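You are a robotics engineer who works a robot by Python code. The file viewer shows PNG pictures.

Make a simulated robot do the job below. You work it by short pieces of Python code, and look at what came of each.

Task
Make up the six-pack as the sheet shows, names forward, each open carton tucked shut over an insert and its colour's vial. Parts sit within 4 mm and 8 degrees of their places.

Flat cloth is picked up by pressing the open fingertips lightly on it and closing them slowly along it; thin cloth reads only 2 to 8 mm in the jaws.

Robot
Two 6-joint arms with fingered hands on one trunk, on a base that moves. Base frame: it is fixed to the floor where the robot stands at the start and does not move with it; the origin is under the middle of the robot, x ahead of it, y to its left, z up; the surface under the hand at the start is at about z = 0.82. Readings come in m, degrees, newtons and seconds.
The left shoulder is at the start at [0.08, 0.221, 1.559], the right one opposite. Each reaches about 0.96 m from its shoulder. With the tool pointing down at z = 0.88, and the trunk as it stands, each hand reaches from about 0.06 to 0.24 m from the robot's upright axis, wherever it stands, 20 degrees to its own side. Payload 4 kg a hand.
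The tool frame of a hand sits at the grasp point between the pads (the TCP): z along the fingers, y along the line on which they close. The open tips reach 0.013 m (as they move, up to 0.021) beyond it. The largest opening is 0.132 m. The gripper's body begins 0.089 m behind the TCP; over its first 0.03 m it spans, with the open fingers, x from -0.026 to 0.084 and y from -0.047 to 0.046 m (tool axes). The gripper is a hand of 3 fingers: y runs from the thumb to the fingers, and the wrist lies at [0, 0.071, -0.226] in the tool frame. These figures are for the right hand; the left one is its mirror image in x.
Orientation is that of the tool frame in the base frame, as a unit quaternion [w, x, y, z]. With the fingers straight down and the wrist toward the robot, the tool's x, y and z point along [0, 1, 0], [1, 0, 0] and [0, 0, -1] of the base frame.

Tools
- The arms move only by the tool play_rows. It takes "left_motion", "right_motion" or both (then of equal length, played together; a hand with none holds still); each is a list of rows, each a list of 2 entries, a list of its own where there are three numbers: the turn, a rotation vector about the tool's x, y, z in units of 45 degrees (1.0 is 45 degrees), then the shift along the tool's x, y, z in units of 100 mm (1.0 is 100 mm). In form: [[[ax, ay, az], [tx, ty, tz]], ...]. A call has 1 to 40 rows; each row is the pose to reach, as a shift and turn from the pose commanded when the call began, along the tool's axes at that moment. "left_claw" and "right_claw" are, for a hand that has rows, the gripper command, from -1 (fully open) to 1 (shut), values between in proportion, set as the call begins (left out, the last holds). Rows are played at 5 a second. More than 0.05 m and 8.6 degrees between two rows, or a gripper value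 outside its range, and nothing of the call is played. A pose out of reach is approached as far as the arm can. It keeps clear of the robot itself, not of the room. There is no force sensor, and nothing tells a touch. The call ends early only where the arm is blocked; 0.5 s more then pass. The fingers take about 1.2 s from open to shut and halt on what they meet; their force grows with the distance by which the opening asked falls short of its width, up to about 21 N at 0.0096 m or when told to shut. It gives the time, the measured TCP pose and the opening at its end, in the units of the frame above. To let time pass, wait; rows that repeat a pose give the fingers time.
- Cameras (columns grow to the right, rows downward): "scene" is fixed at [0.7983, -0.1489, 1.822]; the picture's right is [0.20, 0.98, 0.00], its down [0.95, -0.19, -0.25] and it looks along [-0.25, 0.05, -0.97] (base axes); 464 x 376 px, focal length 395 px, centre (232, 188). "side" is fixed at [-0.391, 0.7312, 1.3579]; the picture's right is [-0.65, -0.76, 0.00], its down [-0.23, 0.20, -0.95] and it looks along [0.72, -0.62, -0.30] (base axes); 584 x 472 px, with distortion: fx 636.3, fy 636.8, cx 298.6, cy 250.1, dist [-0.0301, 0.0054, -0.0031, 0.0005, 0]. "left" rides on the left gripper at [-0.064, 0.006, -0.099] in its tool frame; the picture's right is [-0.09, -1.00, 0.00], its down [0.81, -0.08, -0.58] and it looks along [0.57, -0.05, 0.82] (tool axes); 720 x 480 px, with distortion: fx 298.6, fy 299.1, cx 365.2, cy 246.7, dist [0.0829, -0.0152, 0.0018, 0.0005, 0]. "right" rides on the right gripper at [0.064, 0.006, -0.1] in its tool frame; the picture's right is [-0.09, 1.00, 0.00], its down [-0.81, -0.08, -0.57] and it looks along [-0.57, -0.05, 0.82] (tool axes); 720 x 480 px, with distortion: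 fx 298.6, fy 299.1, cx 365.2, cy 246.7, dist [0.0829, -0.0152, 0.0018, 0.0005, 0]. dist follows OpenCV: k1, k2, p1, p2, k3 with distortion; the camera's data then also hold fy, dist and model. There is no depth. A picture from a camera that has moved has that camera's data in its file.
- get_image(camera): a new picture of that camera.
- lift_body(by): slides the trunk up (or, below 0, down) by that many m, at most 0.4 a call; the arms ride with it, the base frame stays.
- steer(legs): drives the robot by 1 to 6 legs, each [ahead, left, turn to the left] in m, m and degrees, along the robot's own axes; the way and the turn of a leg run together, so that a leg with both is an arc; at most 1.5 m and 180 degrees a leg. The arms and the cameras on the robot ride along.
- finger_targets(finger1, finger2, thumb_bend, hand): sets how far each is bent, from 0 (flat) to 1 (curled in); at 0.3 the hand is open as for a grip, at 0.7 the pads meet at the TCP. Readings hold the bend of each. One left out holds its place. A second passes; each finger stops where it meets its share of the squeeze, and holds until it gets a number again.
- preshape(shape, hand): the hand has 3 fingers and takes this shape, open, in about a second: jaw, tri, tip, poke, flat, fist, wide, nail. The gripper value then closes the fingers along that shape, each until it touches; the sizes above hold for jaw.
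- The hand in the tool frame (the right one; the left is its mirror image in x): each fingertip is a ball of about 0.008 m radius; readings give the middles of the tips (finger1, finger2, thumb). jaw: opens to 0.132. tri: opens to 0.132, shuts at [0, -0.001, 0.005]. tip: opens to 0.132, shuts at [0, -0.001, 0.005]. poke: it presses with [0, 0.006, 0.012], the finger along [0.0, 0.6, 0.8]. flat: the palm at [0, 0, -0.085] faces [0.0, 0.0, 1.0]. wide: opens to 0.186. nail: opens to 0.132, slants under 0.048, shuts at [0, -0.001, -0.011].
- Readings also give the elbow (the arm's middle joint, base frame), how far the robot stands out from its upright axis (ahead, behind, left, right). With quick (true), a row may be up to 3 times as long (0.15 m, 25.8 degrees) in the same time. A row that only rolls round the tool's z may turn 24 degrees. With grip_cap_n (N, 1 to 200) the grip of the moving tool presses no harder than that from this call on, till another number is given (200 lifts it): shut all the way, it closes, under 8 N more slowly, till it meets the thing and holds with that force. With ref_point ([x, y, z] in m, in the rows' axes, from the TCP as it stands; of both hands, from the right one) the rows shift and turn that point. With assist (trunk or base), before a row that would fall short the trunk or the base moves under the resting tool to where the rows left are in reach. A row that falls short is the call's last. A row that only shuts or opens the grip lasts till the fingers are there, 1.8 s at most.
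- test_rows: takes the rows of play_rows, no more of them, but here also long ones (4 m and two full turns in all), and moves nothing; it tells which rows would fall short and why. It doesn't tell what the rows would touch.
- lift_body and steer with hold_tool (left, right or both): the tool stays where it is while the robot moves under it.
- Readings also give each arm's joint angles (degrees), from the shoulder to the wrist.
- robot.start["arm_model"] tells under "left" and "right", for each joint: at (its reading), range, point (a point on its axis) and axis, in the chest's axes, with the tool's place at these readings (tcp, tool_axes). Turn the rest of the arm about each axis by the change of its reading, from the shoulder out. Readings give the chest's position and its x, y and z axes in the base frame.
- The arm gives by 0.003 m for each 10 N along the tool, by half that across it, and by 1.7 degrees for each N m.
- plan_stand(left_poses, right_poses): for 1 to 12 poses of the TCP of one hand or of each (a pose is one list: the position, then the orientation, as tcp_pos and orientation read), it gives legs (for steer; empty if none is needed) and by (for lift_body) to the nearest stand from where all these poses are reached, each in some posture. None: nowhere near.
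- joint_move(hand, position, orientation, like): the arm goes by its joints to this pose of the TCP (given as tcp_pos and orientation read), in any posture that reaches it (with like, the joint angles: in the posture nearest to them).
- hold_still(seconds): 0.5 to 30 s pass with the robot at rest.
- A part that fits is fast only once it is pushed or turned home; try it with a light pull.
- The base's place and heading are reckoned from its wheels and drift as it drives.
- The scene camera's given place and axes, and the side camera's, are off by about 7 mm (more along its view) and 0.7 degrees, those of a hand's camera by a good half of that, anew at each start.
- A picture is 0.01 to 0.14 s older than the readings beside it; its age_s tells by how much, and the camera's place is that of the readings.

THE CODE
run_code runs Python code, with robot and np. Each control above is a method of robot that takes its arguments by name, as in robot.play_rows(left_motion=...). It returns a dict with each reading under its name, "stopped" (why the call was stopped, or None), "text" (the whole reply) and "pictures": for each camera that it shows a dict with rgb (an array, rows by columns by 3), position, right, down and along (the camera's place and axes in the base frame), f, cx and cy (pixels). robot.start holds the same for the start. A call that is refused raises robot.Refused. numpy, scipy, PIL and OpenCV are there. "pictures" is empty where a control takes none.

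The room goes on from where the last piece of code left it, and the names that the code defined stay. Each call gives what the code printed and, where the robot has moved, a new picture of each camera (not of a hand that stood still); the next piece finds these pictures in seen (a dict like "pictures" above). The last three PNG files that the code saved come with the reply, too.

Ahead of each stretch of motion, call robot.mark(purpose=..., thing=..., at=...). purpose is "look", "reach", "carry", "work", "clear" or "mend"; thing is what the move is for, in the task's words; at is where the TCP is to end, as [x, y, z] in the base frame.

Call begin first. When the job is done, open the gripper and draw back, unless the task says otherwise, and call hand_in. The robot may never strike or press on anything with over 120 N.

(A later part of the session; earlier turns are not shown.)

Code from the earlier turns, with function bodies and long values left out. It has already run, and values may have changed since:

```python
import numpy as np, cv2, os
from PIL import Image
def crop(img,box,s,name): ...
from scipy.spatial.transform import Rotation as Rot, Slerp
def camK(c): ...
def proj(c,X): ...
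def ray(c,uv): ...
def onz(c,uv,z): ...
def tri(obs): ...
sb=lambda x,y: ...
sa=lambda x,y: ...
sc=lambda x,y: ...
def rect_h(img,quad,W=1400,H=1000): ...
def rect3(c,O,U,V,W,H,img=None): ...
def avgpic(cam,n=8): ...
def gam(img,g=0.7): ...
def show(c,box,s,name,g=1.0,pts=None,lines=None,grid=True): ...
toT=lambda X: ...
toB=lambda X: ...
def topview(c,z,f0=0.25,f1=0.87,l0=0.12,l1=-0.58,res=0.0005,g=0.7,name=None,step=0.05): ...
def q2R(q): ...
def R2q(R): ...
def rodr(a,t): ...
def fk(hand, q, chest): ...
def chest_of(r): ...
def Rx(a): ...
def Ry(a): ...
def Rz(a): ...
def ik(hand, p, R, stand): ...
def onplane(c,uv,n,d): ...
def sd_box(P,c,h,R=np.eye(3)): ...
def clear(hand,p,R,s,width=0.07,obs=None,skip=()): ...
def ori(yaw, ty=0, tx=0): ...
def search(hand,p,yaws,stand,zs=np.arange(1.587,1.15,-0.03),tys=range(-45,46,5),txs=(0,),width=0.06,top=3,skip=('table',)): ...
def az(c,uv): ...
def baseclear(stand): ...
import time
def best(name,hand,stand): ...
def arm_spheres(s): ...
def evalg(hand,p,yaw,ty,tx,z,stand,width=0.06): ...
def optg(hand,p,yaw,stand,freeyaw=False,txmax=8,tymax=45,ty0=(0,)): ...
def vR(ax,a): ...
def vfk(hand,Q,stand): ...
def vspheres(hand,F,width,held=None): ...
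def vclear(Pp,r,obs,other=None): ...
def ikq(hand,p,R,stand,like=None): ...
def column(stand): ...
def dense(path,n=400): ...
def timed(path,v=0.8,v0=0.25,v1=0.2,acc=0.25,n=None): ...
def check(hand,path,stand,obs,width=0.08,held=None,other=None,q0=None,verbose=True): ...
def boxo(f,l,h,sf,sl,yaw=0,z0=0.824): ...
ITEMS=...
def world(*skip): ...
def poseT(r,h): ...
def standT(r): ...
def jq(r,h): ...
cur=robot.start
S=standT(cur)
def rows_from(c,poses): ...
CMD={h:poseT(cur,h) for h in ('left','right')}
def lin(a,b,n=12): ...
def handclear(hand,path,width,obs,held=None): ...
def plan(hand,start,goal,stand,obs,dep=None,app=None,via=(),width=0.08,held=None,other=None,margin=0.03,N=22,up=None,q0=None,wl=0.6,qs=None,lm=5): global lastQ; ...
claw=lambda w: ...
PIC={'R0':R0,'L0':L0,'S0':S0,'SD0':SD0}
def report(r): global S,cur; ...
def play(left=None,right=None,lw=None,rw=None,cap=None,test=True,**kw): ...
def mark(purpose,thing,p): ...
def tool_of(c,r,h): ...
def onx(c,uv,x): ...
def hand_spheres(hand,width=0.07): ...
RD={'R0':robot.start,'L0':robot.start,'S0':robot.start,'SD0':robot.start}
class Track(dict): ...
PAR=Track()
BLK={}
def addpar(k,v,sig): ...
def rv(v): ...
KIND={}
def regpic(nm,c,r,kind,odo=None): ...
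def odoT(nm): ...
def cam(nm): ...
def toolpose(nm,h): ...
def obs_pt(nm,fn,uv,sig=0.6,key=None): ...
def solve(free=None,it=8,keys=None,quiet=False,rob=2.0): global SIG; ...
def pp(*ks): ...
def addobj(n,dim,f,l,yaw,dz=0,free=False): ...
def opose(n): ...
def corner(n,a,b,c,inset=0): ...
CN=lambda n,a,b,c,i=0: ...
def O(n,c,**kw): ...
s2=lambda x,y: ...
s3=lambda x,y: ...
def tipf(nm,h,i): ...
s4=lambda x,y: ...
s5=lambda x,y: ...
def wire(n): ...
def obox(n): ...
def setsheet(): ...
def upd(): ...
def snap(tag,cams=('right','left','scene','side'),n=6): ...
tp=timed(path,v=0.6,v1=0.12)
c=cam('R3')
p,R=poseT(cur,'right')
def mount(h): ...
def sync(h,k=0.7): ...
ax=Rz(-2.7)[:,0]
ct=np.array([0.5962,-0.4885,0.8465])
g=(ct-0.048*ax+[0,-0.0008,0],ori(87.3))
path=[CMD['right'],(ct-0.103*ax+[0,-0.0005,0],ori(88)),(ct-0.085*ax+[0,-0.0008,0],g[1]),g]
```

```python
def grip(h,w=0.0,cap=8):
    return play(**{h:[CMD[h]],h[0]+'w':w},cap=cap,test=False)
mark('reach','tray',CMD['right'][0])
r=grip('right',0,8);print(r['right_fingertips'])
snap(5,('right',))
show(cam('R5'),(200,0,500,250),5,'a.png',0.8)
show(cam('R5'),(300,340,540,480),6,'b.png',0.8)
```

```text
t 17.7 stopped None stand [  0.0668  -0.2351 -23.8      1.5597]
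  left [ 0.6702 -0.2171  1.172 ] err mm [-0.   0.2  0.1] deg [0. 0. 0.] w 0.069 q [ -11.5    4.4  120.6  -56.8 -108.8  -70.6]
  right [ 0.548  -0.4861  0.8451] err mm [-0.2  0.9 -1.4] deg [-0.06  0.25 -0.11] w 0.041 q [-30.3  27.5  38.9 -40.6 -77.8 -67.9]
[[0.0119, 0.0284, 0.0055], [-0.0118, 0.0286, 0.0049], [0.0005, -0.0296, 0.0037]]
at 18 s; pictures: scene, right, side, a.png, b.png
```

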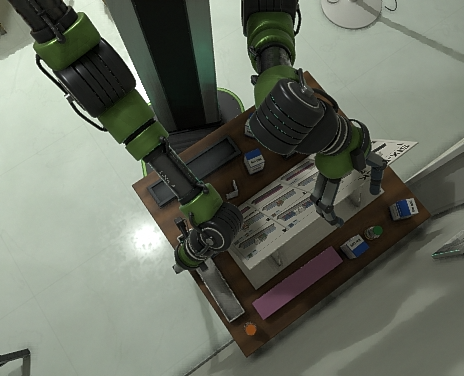

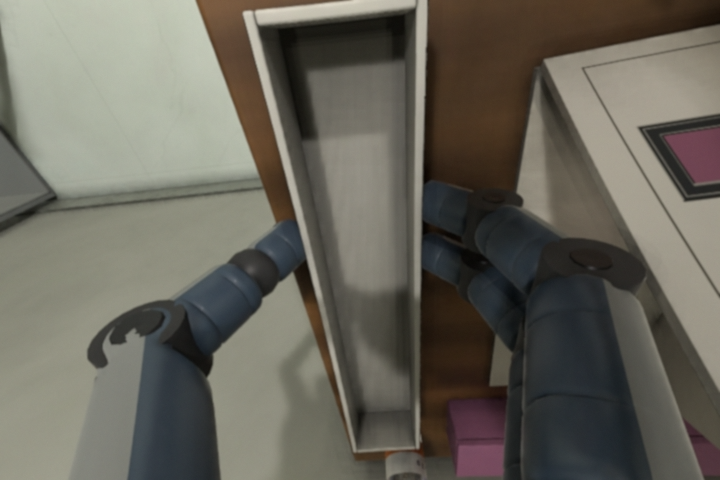

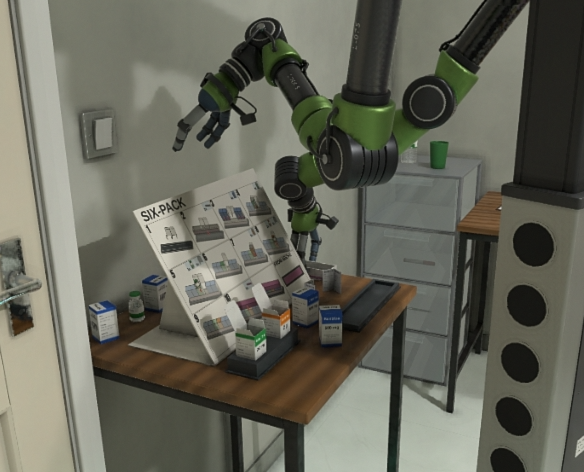

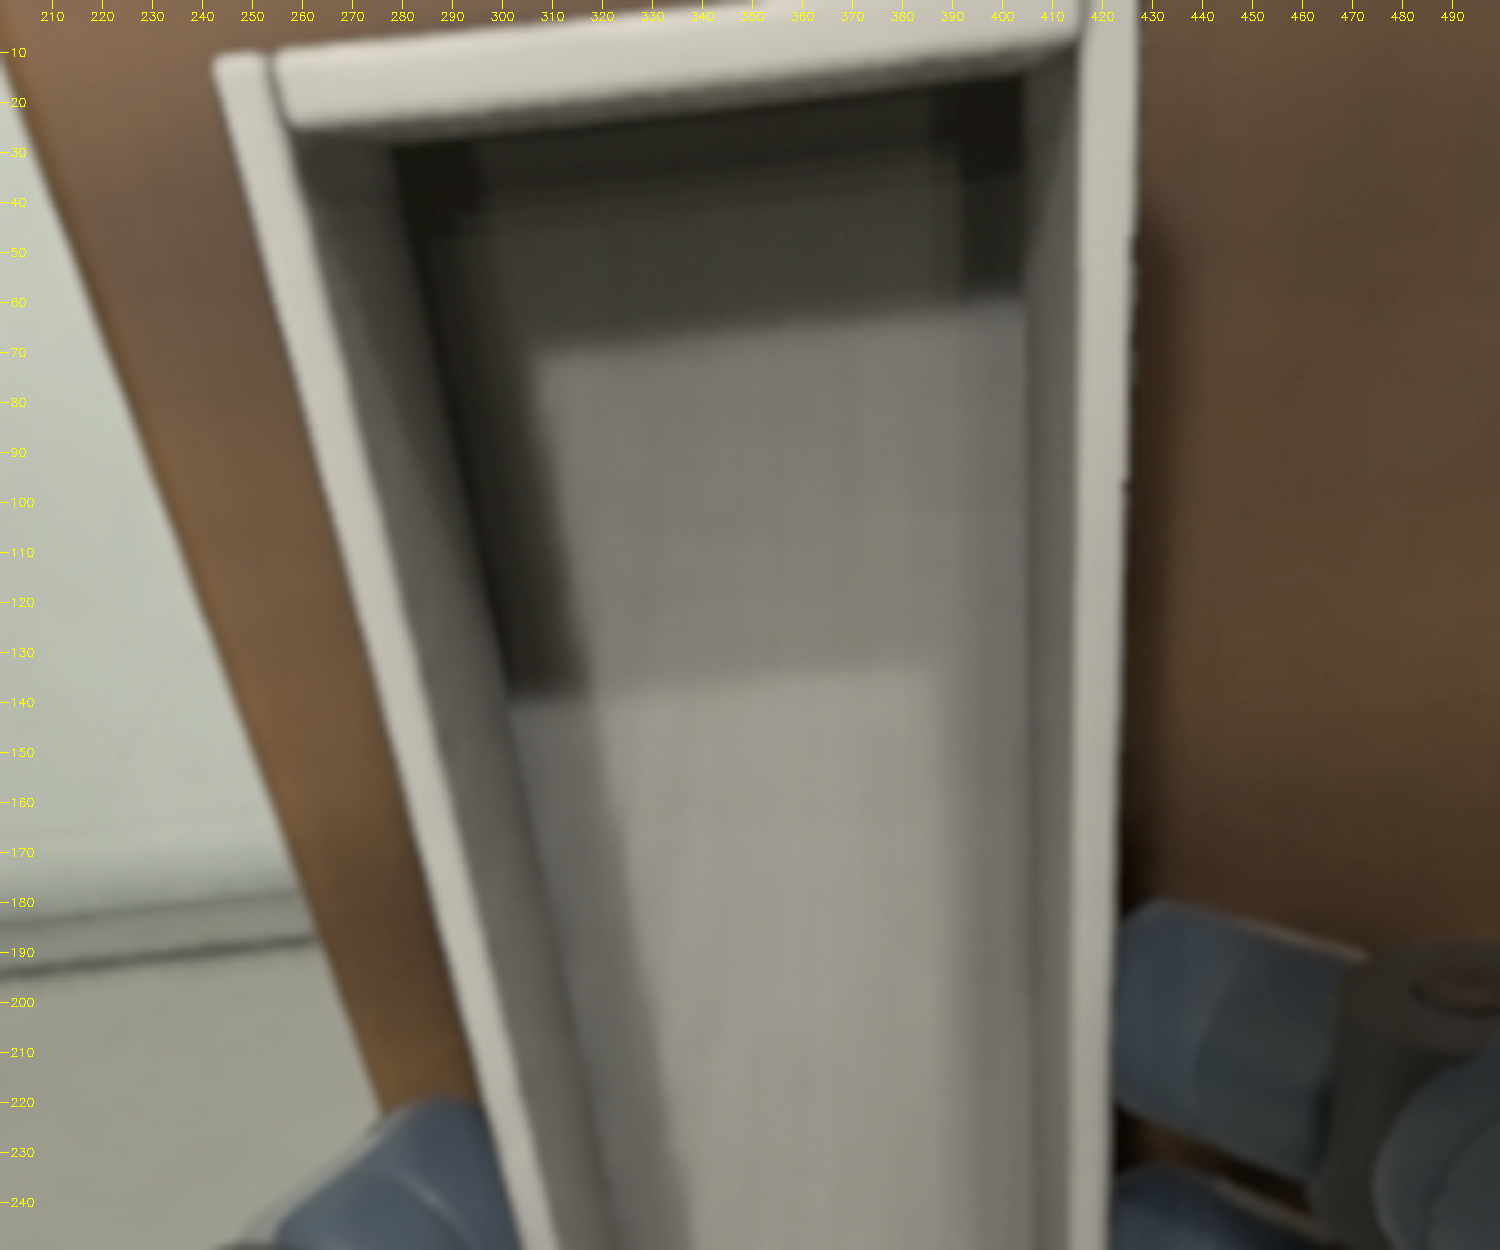

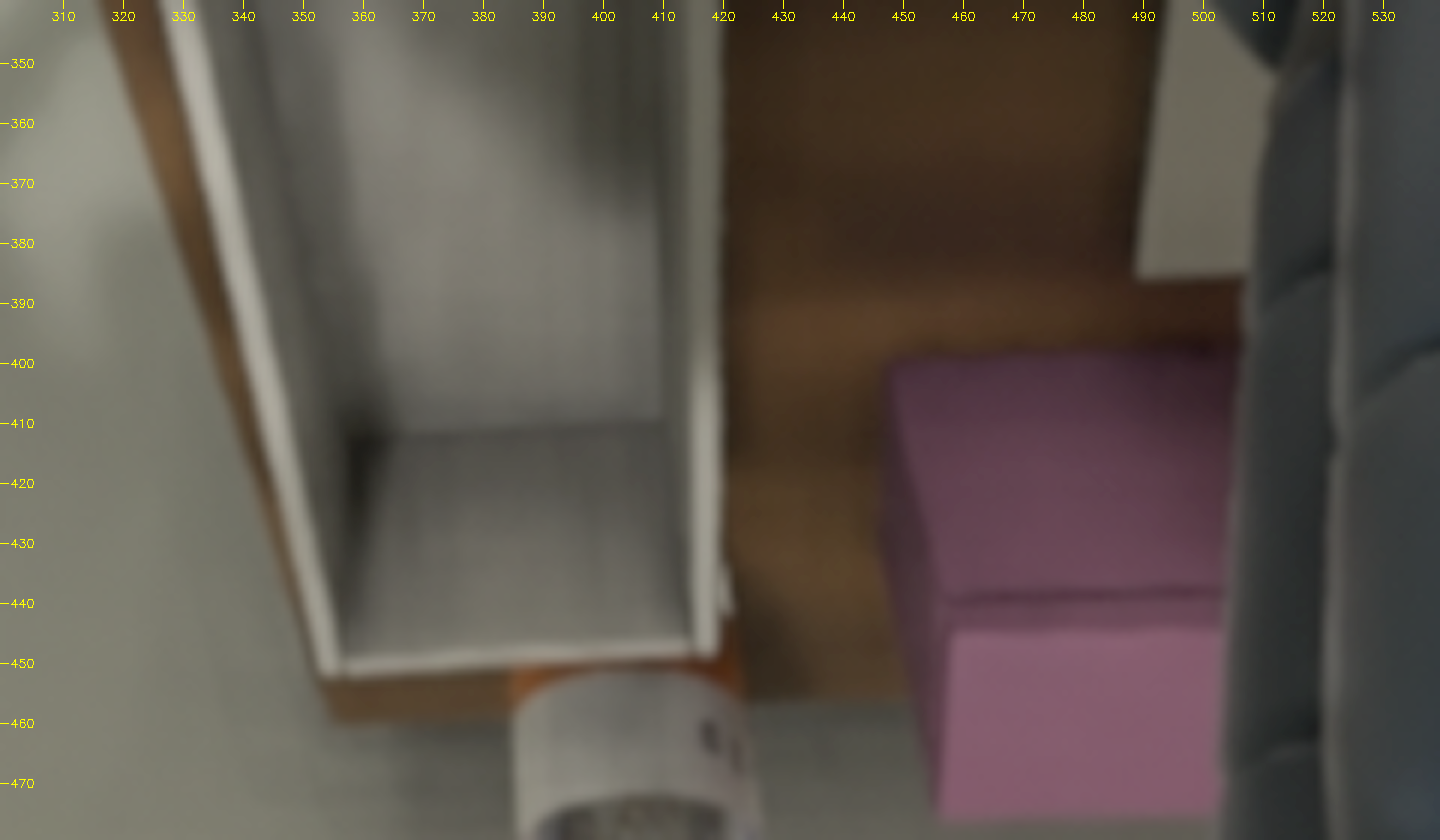

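```python
def heldbox(c,d,R=np.eye(3),r=0.008):
    g=[np.linspace(-x/2+r*0.7,x/2-r*0.7,max(2,int(np.ceil(x/0.025))+1)) for x in d]
    P_=np.array([[a,b,z] for a in g[0] for b in g[1][[0,-1]] for z in g[2][[0,-1]]]);return (P_@R.T+np.array(c),np.full(len(P_),r))
Ht=heldbox([-0.048,0,0.011],[0.24,0.045,0.028])
W=world('tray3','tray')
goal=(np.array([0.298,-0.43,0.885]),ori(179))
pth=plan('right',CMD['right'],goal,S,W,dep=[-0.008,-0.003,0.016],width=0.045,held=Ht,up=(np.array([0,0,1.]),1.0),margin=0.022,via=[(np.array([0.38,-0.52,0.9]),ori(100))])
check('right',pth,S,W,0.045,Ht);print(np.array([np.r_[x[0],np.degrees(np.arctan2(x[1][1,1],x[1][0,1])),x[1][2,2]] for x in pth])[::2])
```

```text
right len 11.1 qmin [ -37.  -29.   41.  -40.  -83. -159.] qmax [-22.  26. 111. -14. -41. -69.] near {'sheet': (0.003, 0, 11), 'table': (-0.001, 0, 26), 'ov': (0.02, 0, 27), 'lid': (0.023, 0, 27), 'i1': (0.024, 42, 26), 'i2': (0.022, 39, 34), 'jig': (0.026, 59, 26)}
[[  0.5483  -0.487    0.8465  87.3     -1.    ]
 [  0.5403  -0.49     0.8625  87.3     -1.    ]
 [  0.5169  -0.5041   0.8753  91.766   -1.    ]
 [  0.4848  -0.5177   0.8873  98.6523  -1.    ]
 [  0.4499  -0.5303   0.8995 106.3016  -1.    ]
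 [  0.4152  -0.54     0.9111 114.3157  -1.    ]
 [  0.3846  -0.5403   0.9205 122.9567  -1.    ]
 [  0.3638  -0.527    0.9241 132.2943  -1.    ]
 [  0.3476  -0.5086   0.924  141.8379  -1.    ]
 [  0.3337  -0.489    0.9186 151.3531  -1.    ]
 [  0.3214  -0.4692   0.9084 160.6885  -1.    ]
 [  0.3101  -0.4503   0.8973 169.5464  -1.    ]
 [  0.3008  -0.4346   0.8878 176.8519  -1.    ]]
at 18 s; pictures: none, as the robot has not moved
```

```python
mark('carry','tray',[0.3504,-0.414,0.849])
tp=timed(pth,v=0.7,v0=0.15,acc=0.15);print(len(tp))
r=play(right=tp)
snap(6,('right','scene','side'))
show(cam('R6'),(180,0,620,480),3,'a.png',0.7,lines=wire('jig')+wire('A')+wire('B'))
```

```text
20
t 22.1 stopped None stand [  0.0668  -0.2351 -23.8      1.5584]
  left [ 0.6678 -0.2165  1.1737] err mm [-2.4  0.8  1.8] deg [0. 0. 0.] w 0.069 q [ -11.5    4.6  120.3  -56.8 -108.8  -70.6]
  right [ 0.2984 -0.4304  0.8851] err mm [ 0.4 -0.4  0.1] deg [ 0.12 -0.19 -0.15] w 0.041 q [ -37.   -28.5  107.8  -13.8  -40.8 -158.6]
at 22 s; pictures: scene, right, side, a.png
```

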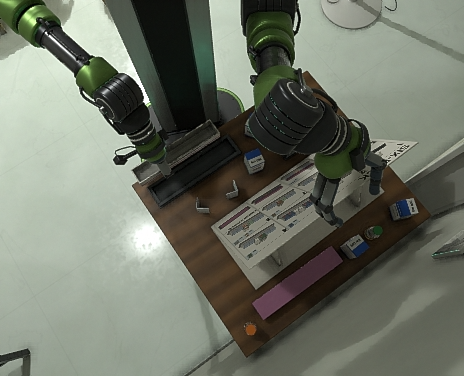

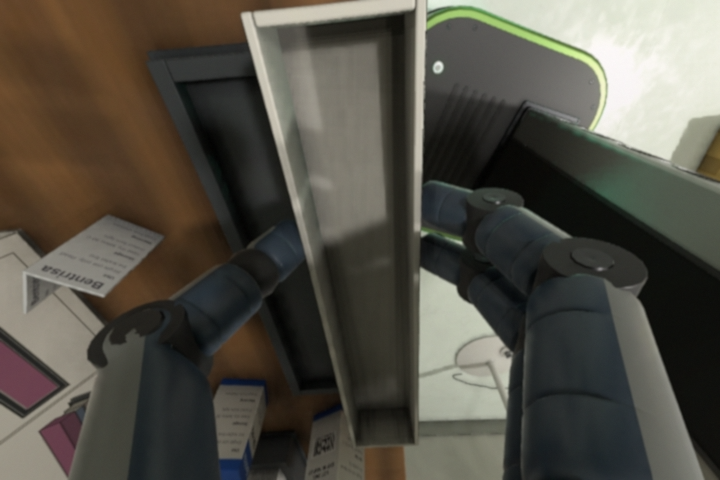

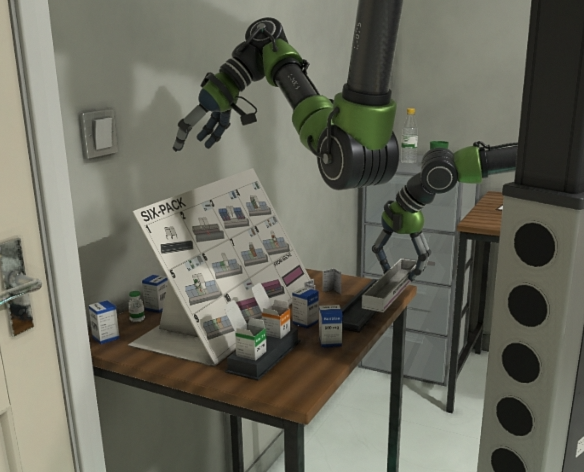

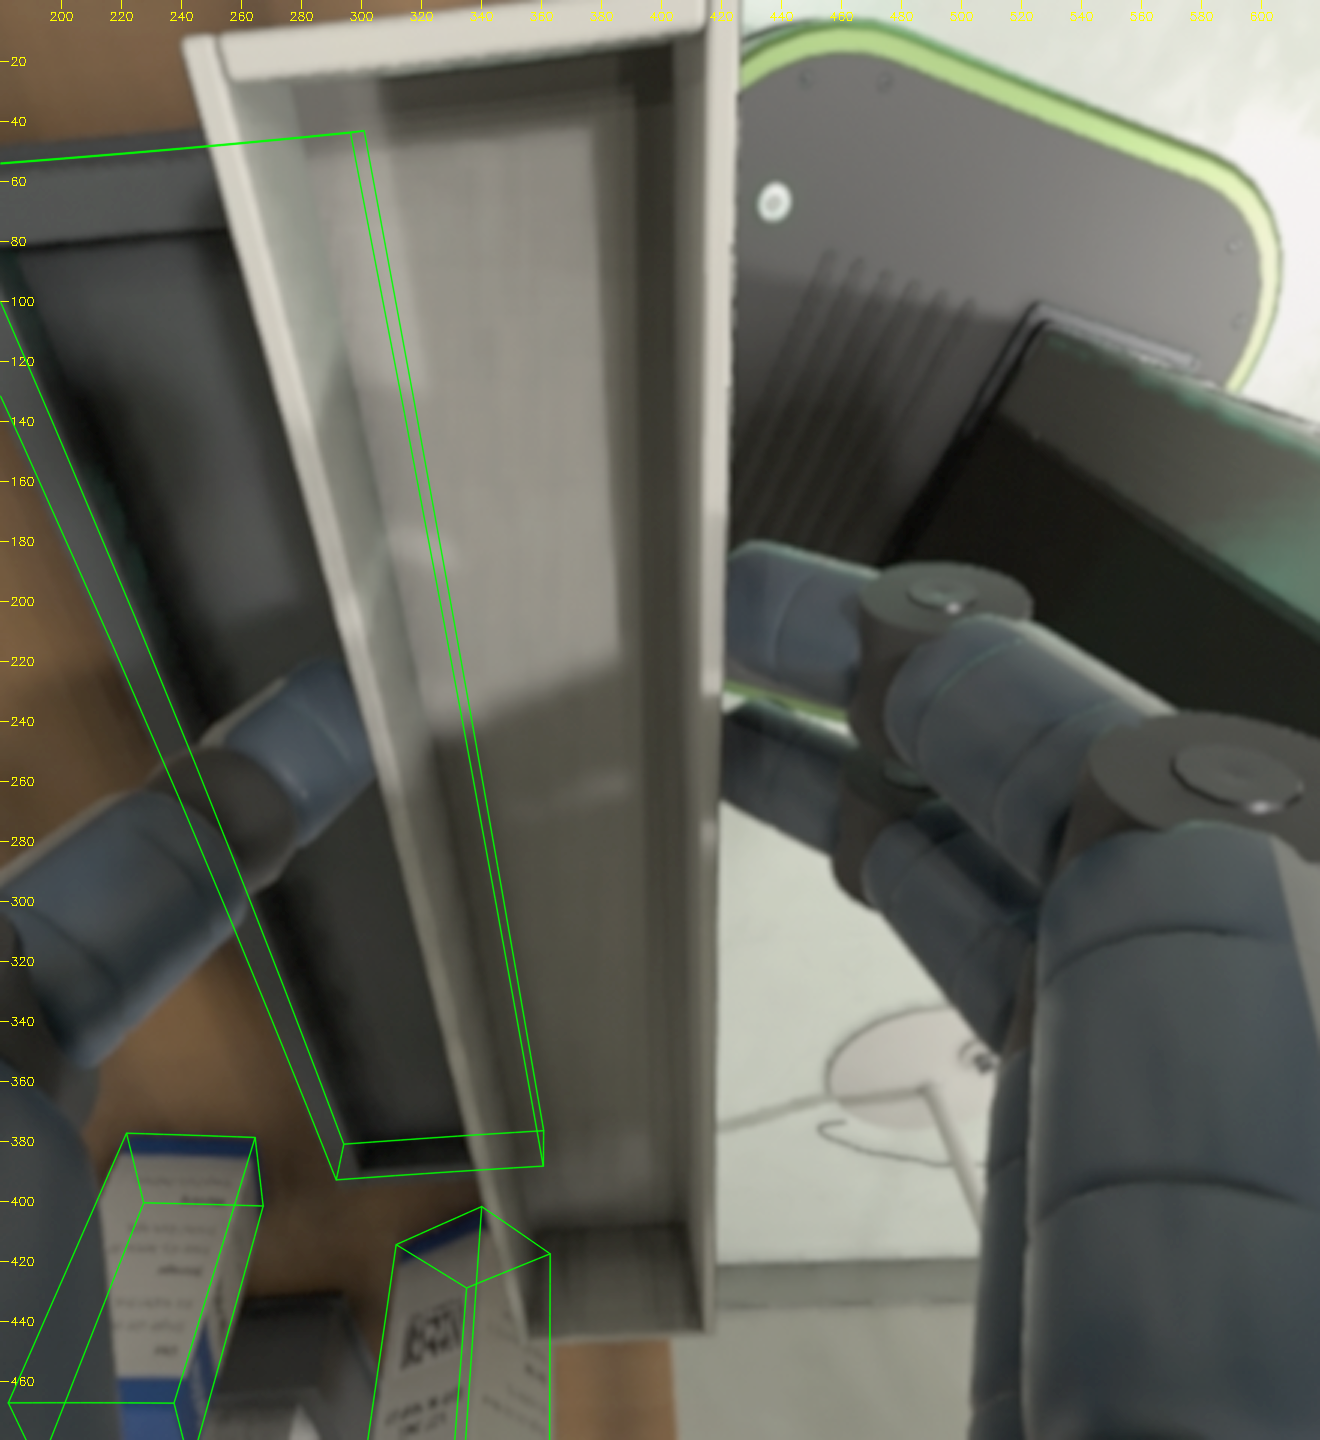

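```python
show(cam('R6'),(135,0,315,130),7.5,'a.png',0.55)
show(cam('R6'),(195,350,435,480),6,'b.png',0.55)
show(cam('S6'),(125,110,255,225),11,'c.png',0.55)
```

```text
at 22 s; pictures: a.png, b.png, c.png
```

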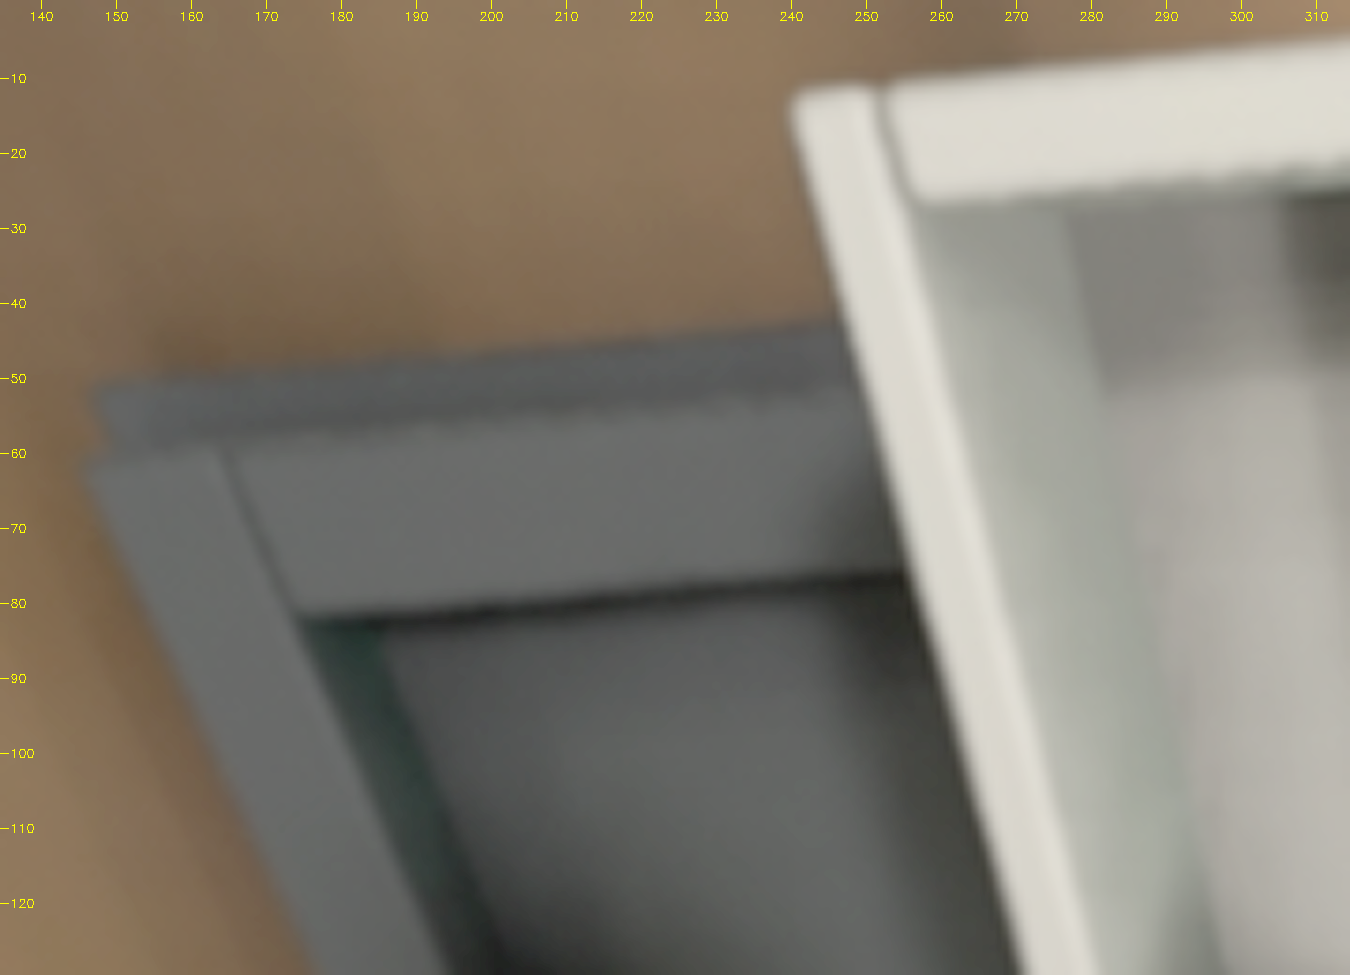

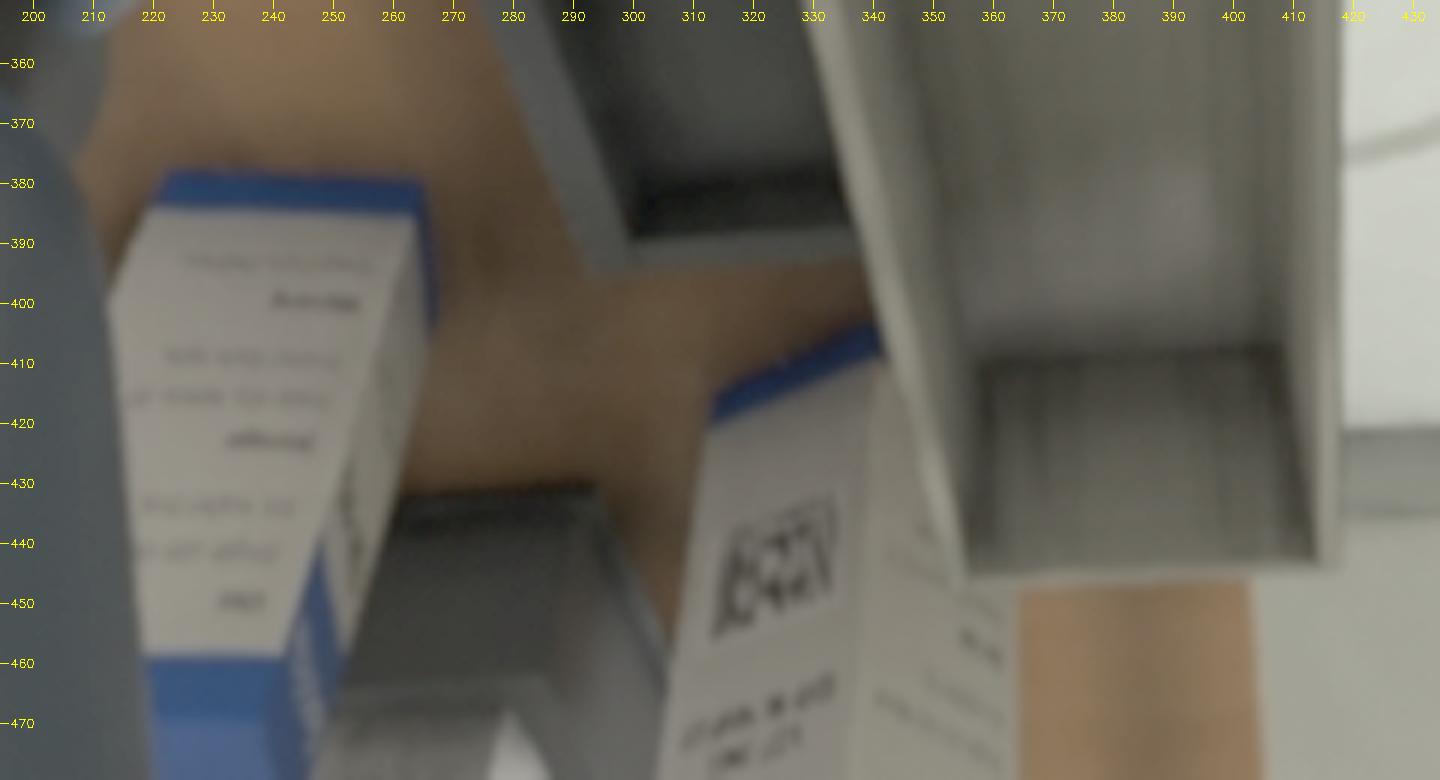

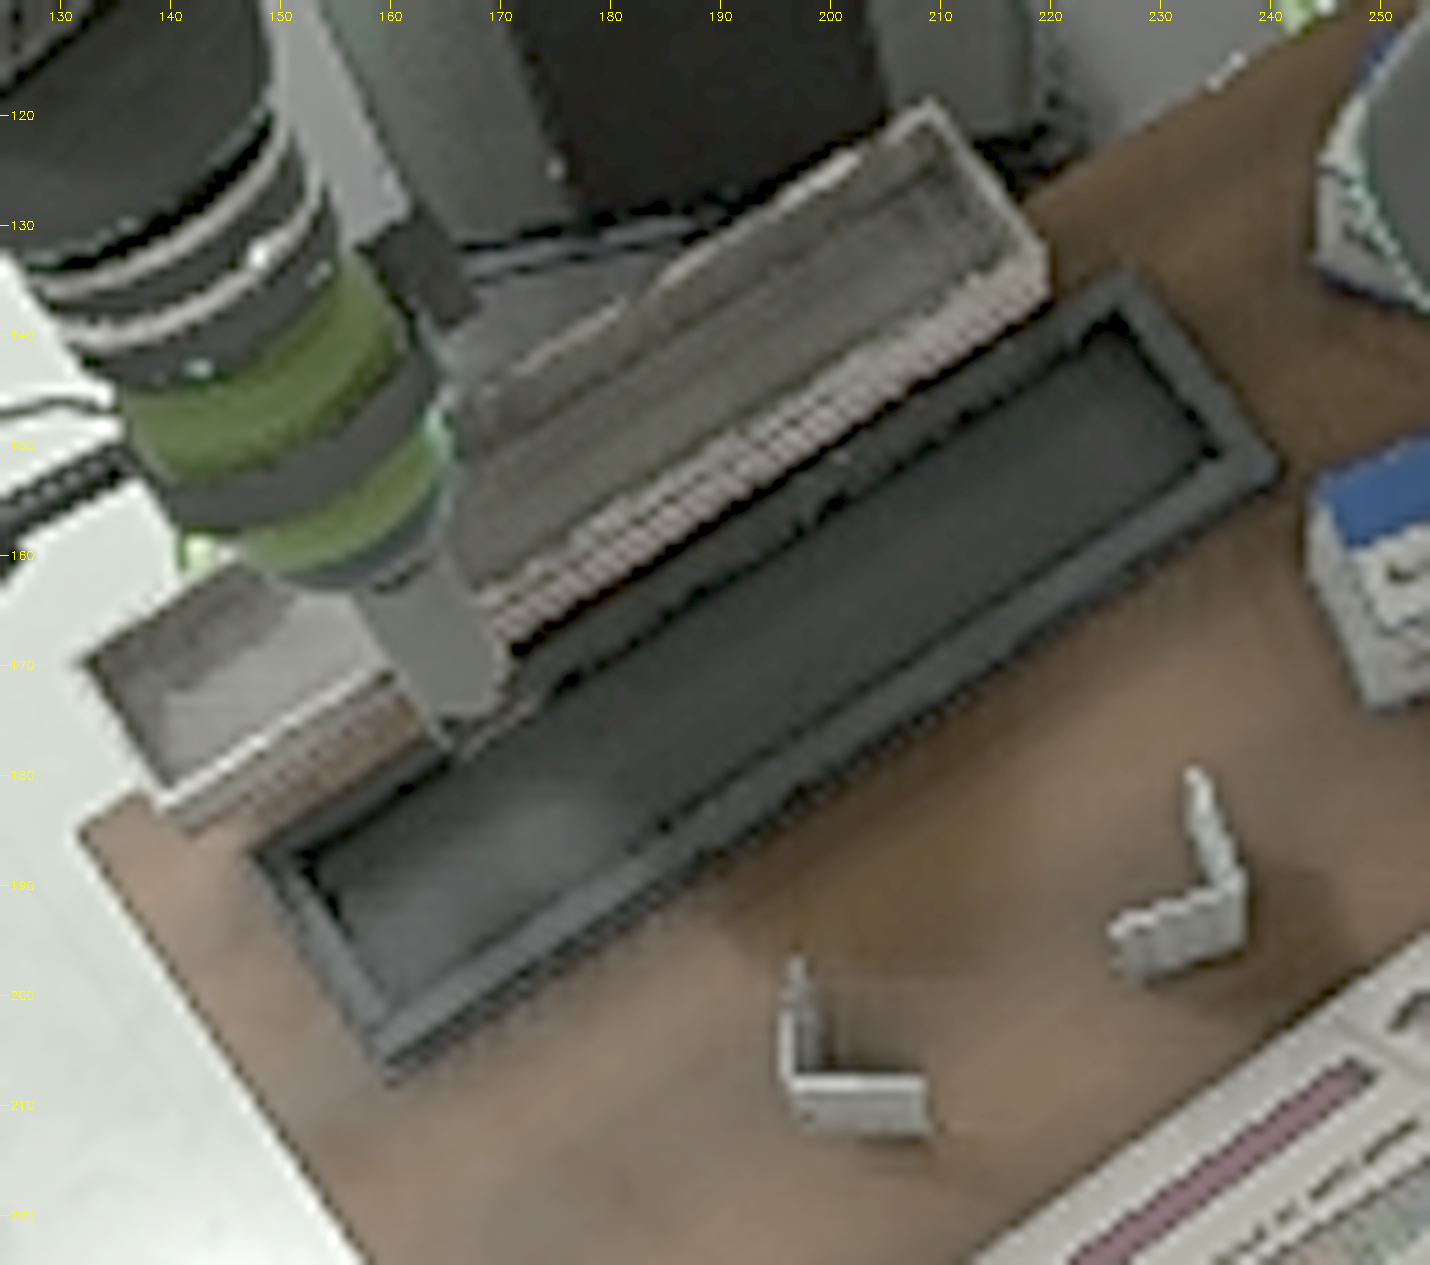

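```python
from scipy.ndimage import map_coordinates
EDG={};_img={}
def fimg(nm):
    if nm not in _img or _img[nm][0] is not PIC[nm]: _img[nm]=(PIC[nm],cv2.GaussianBlur(PIC[nm]['rgb'].astype(np.float32),(0,0),0.5))
    return _img[nm][1]
def robot_spheres(nm):
    Pp=[];rr=[]
    for h in ('left','right'):
        p,R=toolpose(nm,h);Ph,rh=hand_spheres(h,RD[nm][h+'_width'])
        ex=[(Ph[i]+Ph[i+1])/2 for i in range(10,24) if i not in(14,19)];er=[(rh[i]+rh[i+1])/2 for i in range(10,24) if i not in(14,19)]
        if KIND[nm]==h: Ph=Ph[10:];rh=rh[10:]
        Pp+=list(np.r_[Ph,ex]@R.T+p);rr+=list(np.r_[rh,er]+0.0015)
        if KIND[nm]!=h:
            F=vfk(h,jq(RD[nm],h),standT(RD[nm]));a,b=arm_spheres(F);Pp+=list(a[:,0]);rr+=list(b+0.006)
    return np.array(Pp),np.array(rr)
def visible(nm,X,occ=()):
    t=cam(nm)['position'];D=X-t;L=np.linalg.norm(D,axis=1);D=D/L[:,None]
    C,rr=robot_spheres(nm);s=np.clip((C-t)@D.T,0,L[None]);d=np.linalg.norm(t+s[:,:,None]*D[None]-C[:,None],axis=2)
    ok=(d>rr[:,None]).all(0)
    for o in occ:
        c,hh,R=obox(o) if isinstance(o,str) else o
        a=(t-c)@R;b=D@R;b=np.where(np.abs(b)<1e-9,1e-9,b);hh=hh+0.001
        t1=(-hh-a)/b;t2=(hh-a)/b;tn=np.minimum(t1,t2).max(1);tf=np.maximum(t1,t2).min(1)
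        ok&=~((tn<tf)&(tn<L-0.002))
    return ok
def obs_edge(nm,key,fa,fb,t=(0.05,0.95),r=3,occ=(),sig=0.35,step=6,mode='edge',pol=0,minmag=2.0):
    c=cam(nm);A,B=fa(),fb();tt=np.linspace(t[0],t[1],200);X=A+(B-A)*tt[:,None]
    front=((X-c['position'])@c['along'])/np.linalg.norm(X-c['position'],axis=1)>0.5
    uv=proj(c,X);H_,W_=c['rgb'].shape[:2]
    ok=front&(uv[:,0]>3)&(uv[:,0]<W_-4)&(uv[:,1]>3)&(uv[:,1]<H_-4)&visible(nm,X,occ)
    T=np.gradient(uv,axis=0);ds=np.linalg.norm(T,axis=1);T/=ds[:,None];sacc=np.cumsum(ds*ok);pts=[];last=-1e9;im=fimg(nm)
    if KIND[nm] in('scene','side'): step=step/2
    off=np.arange(-r-1.5,r+1.51,0.25)
    for i in np.where(ok)[0]:
        if sacc[i]-last<step: continue
        last=sacc[i];n=np.array([-T[i,1],T[i,0]])
        Q=uv[i]+off[:,None,None]*n+np.linspace(-step/3,step/3,5)[None,:,None]*T[i]
        pr=np.stack([map_coordinates(im[...,ch],[Q[...,1],Q[...,0]],order=3,prefilter=False,mode='nearest').mean(1) for ch in range(3)],1)
        if mode=='edge':
            gr=np.gradient(pr,axis=0)/0.25;m=np.linalg.norm(gr,axis=1)
            if pol: m=m*(gr.sum(1)*pol>0)
        else:
            l=pr.mean(1)*(1 if mode=='ridge' else -1);m=l-l.min()
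        pk=[j for j in range(1,len(off)-1) if m[j]>=m[j-1] and m[j]>m[j+1] and abs(off[j])<=r and m[j]>minmag]
        if not pk: continue
        j=max(pk,key=lambda j:m[j]*np.exp(-0.5*(off[j]/r)**2));den=m[j-1]-2*m[j]+m[j+1]
        pts.append(uv[i]+n*(off[j]+(0.125*(m[j-1]-m[j+1])/den if den<0 else 0)))
    BLK.pop((nm,key),None);EDG.pop((nm,key),None)
    if len(pts)<2: return 0
    pts=np.array(pts);K,d,_,_=camK(c);u=cv2.undistortPointsIter(pts.reshape(-1,1,2),K,d,None,None,(3,50,1e-9)).reshape(-1,2);u=np.c_[u,np.ones(len(u))]
    sg=sig*max(1,np.sqrt(len(pts)/3))
    def res():
        cc=cam(nm);R=np.stack([cc['right'],cc['down'],cc['along']]);n=np.cross(R@(fa()-cc['position']),R@(fb()-cc['position']))
        return (u@n)/np.hypot(n[0],n[1])*cc['f']/sg
    BLK[(nm,key)]=res;EDG[(nm,key)]=(pts,fa,fb,sg);return len(pts)
def showe(nm,box,s,name,g=0.7,lines=()):
    L=[[e[1](),e[2]()] for k,e in EDG.items() if k[0]==nm]+list(lines)
    im=show(cam(nm),box,s,None,g,lines=L)
    for k,e in EDG.items():
        if k[0]==nm:
            for p in e[0]: cv2.circle(im,(int(((p[0]-max(box[0],0)+.5)*s-.5)*16),int(((p[1]-max(box[1],0)+.5)*s-.5)*16)),28,(255,0,0),-1,cv2.LINE_AA,4)
    Image.fromarray(im).save(name)
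def erep(*nms):
    for k,e in EDG.items():
        if k[0] in nms: r_=BLK[k]()*e[3];print(k,len(r_),'%.2f %.2f'%(r_.mean(),r_.std()),end='; ')
    print()
RECT={'F':((-1,-1),(-1,1)),'B':((1,-1),(1,1)),'L':((-1,1),(1,1)),'R':((-1,-1),(1,-1))}
addpar('rim',[0.008],0.002);addpar('wall',[0.0028],0.001);addpar('floor',[0.004],0.002)
def CI(n,a,b,z,k): return lambda:corner(n,a,b,z,PAR[k][0])
def CH(n,a,b,z): return lambda:corner(n,a,b,z,PAR['wall'][0]/2)
def rect_edges(nm,n,sides,z=1,inset=None,**kw):
    for s_ in sides:
        (a,b),(c,d)=RECT[s_]
        f=(lambda a,b:CN(n,a,b,z)) if inset is None else ((lambda a,b:CH(n,a,b,z)) if inset=='mid' else (lambda a,b:CI(n,a,b,z,inset)))
        obs_edge(nm,(n,s_,z,inset),f(a,b),f(c,d),**kw)
for k in list(BLK):
    if len(k)==3 and k[1]=='jig': BLK.pop(k)
def OI(n,c,k,**kw):
    for nm,uv in kw.items(): obs_pt(nm,CI(n,*c,k),uv,0.7,key=(nm,n,c,k))
O('jig',(1,-1,1),R6=(145.3,60.3),S6=(159.5,205.7));O('jig',(1,1,1),R6=(293,395.7));O('jig',(-1,-1,1),R0=(252.5,275.5))
OI('jig',(1,-1,1),'rim',R6=(174,82));OI('jig',(1,1,1),'rim',R6=(299,389.5))
addobj('tray6','d_tray',0.299,-0.382,-1,0.038,True);addobj('tray5','d_tray',0.596,-0.4885,-92.7)
O('tray6',(1,-1,1),R6=(239.6,11),S6=(138.8,183.5));O('tray6',(1,1,1),R6=(354.5,447.3),S6=(219.8,132));O('tray6',(-1,1,1),R6=(418.3,445.3),S6=(209.2,118));OI('tray6',(1,-1,1),'wall',R6=(256.5,27))
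O('tray5',(1,-1,1),R5=(241.8,10.7));O('tray5',(1,1,1),R5=(352.8,452.8));O('tray5',(-1,1,1),R5=(419.8,449.3))
O('ftBR',None,R5=(488.7,386.5));O('lid',(-1,-1,0),R5=(447.5,399.7));O('lid',(-1,-1,1),R5=(457.5,444.5));O('lid',(1,-1,1),R5=(456,476.5))
O('A',(1,-1,0),R6=(222,377.8));O('A',(-1,-1,0),R6=(265.3,379.3));O('B',(1,-1,0),R6=(340.5,402.5));O('B',(1,1,0),R6=(313.2,415))
solve()
def jig_edges():
    rect_edges('R6','jig','BRL',occ=['tray6'],r=2);rect_edges('R6','jig','BRL',inset='rim',occ=['tray6'],r=2)
    rect_edges('R0','jig','FR',r=2);rect_edges('R0','jig','FBR',inset='rim',r=2)
    rect_edges('S6','jig','FBRL',inset='rim',r=1.2,occ=['tray6'])
    rect_edges('R6','tray6','FBRL',r=2);rect_edges('R6','tray6','B',inset='wall',r=2);rect_edges('R5','tray5','FBRL',r=2);rect_edges('R5','tray5','FB',inset='wall',r=2)
    rect_edges('R3','tray3','FBR',r=2);rect_edges('R3','tray3','FBR',inset='wall',r=2);rect_edges('R3','tray3','R',z=0,r=2)
    rect_edges('R2','tray','FBL',inset='mid',mode='ridge',r=2);rect_edges('R0','tray','FBLR',inset='mid',mode='ridge',r=2)
    rect_edges('S0','tray','FBL',inset='mid',mode='ridge',r=1.5);rect_edges('S3','tray3','FBL',inset='mid',mode='ridge',r=1.5)
    for nm in ('R2','R3','R5','R0'): rect_edges(nm,'table','R',z=0,r=3,occ=['tray' if nm in('R0','R2') else 'tray3'])
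    rect_edges('S6','table','RB',z=0,r=1.5);rect_edges('S0','table','FLR',z=0,r=1.5)
jig_edges();t0=time.time();solve();print(time.time()-t0)
pp('o_jig','d_jig','rim','d_tray','wall','o_tray6','c_right','zt','n_R6','n_R5','n_R3','n_R2');erep('R6','R0','S6','R5','R3')
showe('R6',(130,0,450,480),3,'a.png');showe('R0',(0,0,400,320),3.5,'b.png')
```

```text
cost 94 blocks 180 bad [(('SD0', 'A', (-1, 1, 1)), array([1.2, 3.3])), (('L0', 'A', (1, -1, 1)), array([4.4, 0.7])), (('L0', 'B', (1, 1, 0)), array([-3.1, -0.4]))]
cost 219 blocks 235 bad [(('SD0', 'A', (-1, 1, 1)), array([1.1, 3.2])), (('L0', 'A', (1, -1, 1)), array([4.3, 0.7])), (('L0', 'B', (1, 1, 0)), array([-3.3, -0.3])), (('R0', 'tray', (1, 1, 1)), array([-1.8,  2.3])), (('R6', 'tray6', (1, 1, 1)), array([-3.1,  0.3]))]
5.012758731842041
o_jig [ 0.35   -0.3659  0.     -0.8815  0.      0.    ] +- [0.0006 0.0007 0.     0.1667 0.     0.    ]
d_jig [0.0631 0.2563 0.0125] +- [0.0003 0.0009 0.0004]
rim [0.0079] +- [0.0001]
d_tray [0.0451 0.2389 0.0274] +- [0.0001 0.0006 0.0002]
wall [0.0028] +- [0.]
o_tray6 [ 0.2988 -0.3823  0.0394 -1.3129 -0.3679  0.0881] +- [0.0007 0.0006 0.0004 0.167  0.1319 0.5451]
c_right [ 0.0015 -0.002   0.0004 -0.2772 -0.2056 -0.2281] +- [0.0007 0.0007 0.0008 0.0786 0.1326 0.1339]
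zt [0.8207] +- [0.001]
n_R6 [-0.0001  0.0001 -0.0001 -0.0019  0.0069  0.0445] +- [0.0005 0.0005 0.0004 0.0776 0.0911 0.0848]
n_R5 [ 0.0006 -0.0003  0.0001 -0.1446 -0.0154 -0.0531] +- [0.0004 0.0004 0.0004 0.0736 0.0851 0.0775]
n_R3 [-0.0001 -0.0002  0.0002 -0.0474  0.0192 -0.0318] +- [0.0004 0.0004 0.0003 0.0758 0.0824 0.0766]
n_R2 [-0.0004  0.0003  0.      0.0881 -0.0158  0.0602] +- [0.0004 0.0004 0.0004 0.0761 0.0761 0.0782]
('R6', ('jig', 'B', 1, None)) 35 -0.07 0.23; ('R6', ('jig', 'R', 1, None)) 16 0.13 0.38; ('R6', ('jig', 'L', 1, None)) 7 -0.11 0.21; ('R6', ('jig', 'B', 1, 'rim')) 33 0.10 0.20; ('R6', ('jig', 'R', 1, 'rim')) 12 -0.09 0.17; ('R6', ('jig', 'L', 1, 'rim')) 6 0.03 0.15; ('R0', ('jig', 'F', 1, None)) 43 0.06 0.19; ('R0', ('jig', 'R', 1, None)) 10 0.03 0.37; ('R0', ('jig', 'F', 1, 'rim')) 18 -0.25 0.07; ('R0', ('jig', 'B', 1, 'rim')) 44 0.08 0.29; ('R0', ('jig', 'R', 1, 'rim')) 8 -0.03 0.05; ('S6', ('jig', 'F', 1, 'rim')) 24 0.27 0.21; ('S6', ('jig', 'B', 1, 'rim')) 25 0.09 0.08; ('S6', ('jig', 'R', 1, 'rim')) 5 0.05 0.16; ('S6', ('jig', 'L', 1, 'rim')) 5 0.06 0.10; ('R6', ('tray6', 'F', 1, None)) 45 0.05 0.28; ('R6', ('tray6', 'B', 1, None)) 53 -0.03 0.21; ('R6', ('tray6', 'R', 1, None)) 11 0.01 0.09; ('R6', ('tray6', 'L', 1, None)) 10 0.26 1.09; ('R6', ('tray6', 'B', 1, 'wall')) 52 0.12 0.16; ('R5', ('tray5', 'F', 1, None)) 38 0.08 0.59; ('R5', ('tray5', 'B', 1, None)) 54 -0.25 0.14; ('R5', ('tray5', 'R', 1, None)) 11 0.01 0.16; ('R5', ('tray5', 'L', 1, None)) 10 -0.03 0.32; ('R5', ('tray5', 'F', 1, 'wall')) 53 0.07 0.13; ('R5', ('tray5', 'B', 1, 'wall')) 53 0.13 0.14; ('R3', ('tray3', 'F', 1, None)) 35 -0.12 0.14; ('R3', ('tray3', 'B', 1, None)) 35 0.03 0.13; ('R3', ('tray3', 'R', 1, None)) 19 0.37 0.19; ('R3', ('tray3', 'F', 1, 'wall')) 34 -0.05 0.12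; ('R3', ('tray3', 'B', 1, 'wall')) 34 0.27 0.09; ('R3', ('tray3', 'R', 1, 'wall')) 16 -0.15 0.19; ('R3', ('tray3', 'R', 0, None)) 15 -0.28 0.09; ('R0', ('tray', 'F', 1, 'mid')) 56 0.08 0.10; ('R0', ('tray', 'B', 1, 'mid')) 54 0.22 0.10; ('R0', ('tray', 'L', 1, 'mid')) 2 0.17 0.12; ('R0', ('tray', 'R', 1, 'mid')) 8 0.06 0.04; ('R3', ('table', 'R', 0, None)) 55 -0.18 0.48; ('R5', ('table', 'R', 0, None)) 53 -0.09 0.82; ('R0', ('table', 'R', 0, None)) 63 -0.34 0.07; ('S6', ('table', 'R', 0, None)) 53 0.28 0.09; ('S6', ('table', 'B', 0, None)) 64 0.10 0.24;
at 22 s; pictures: a.png, b.png
```

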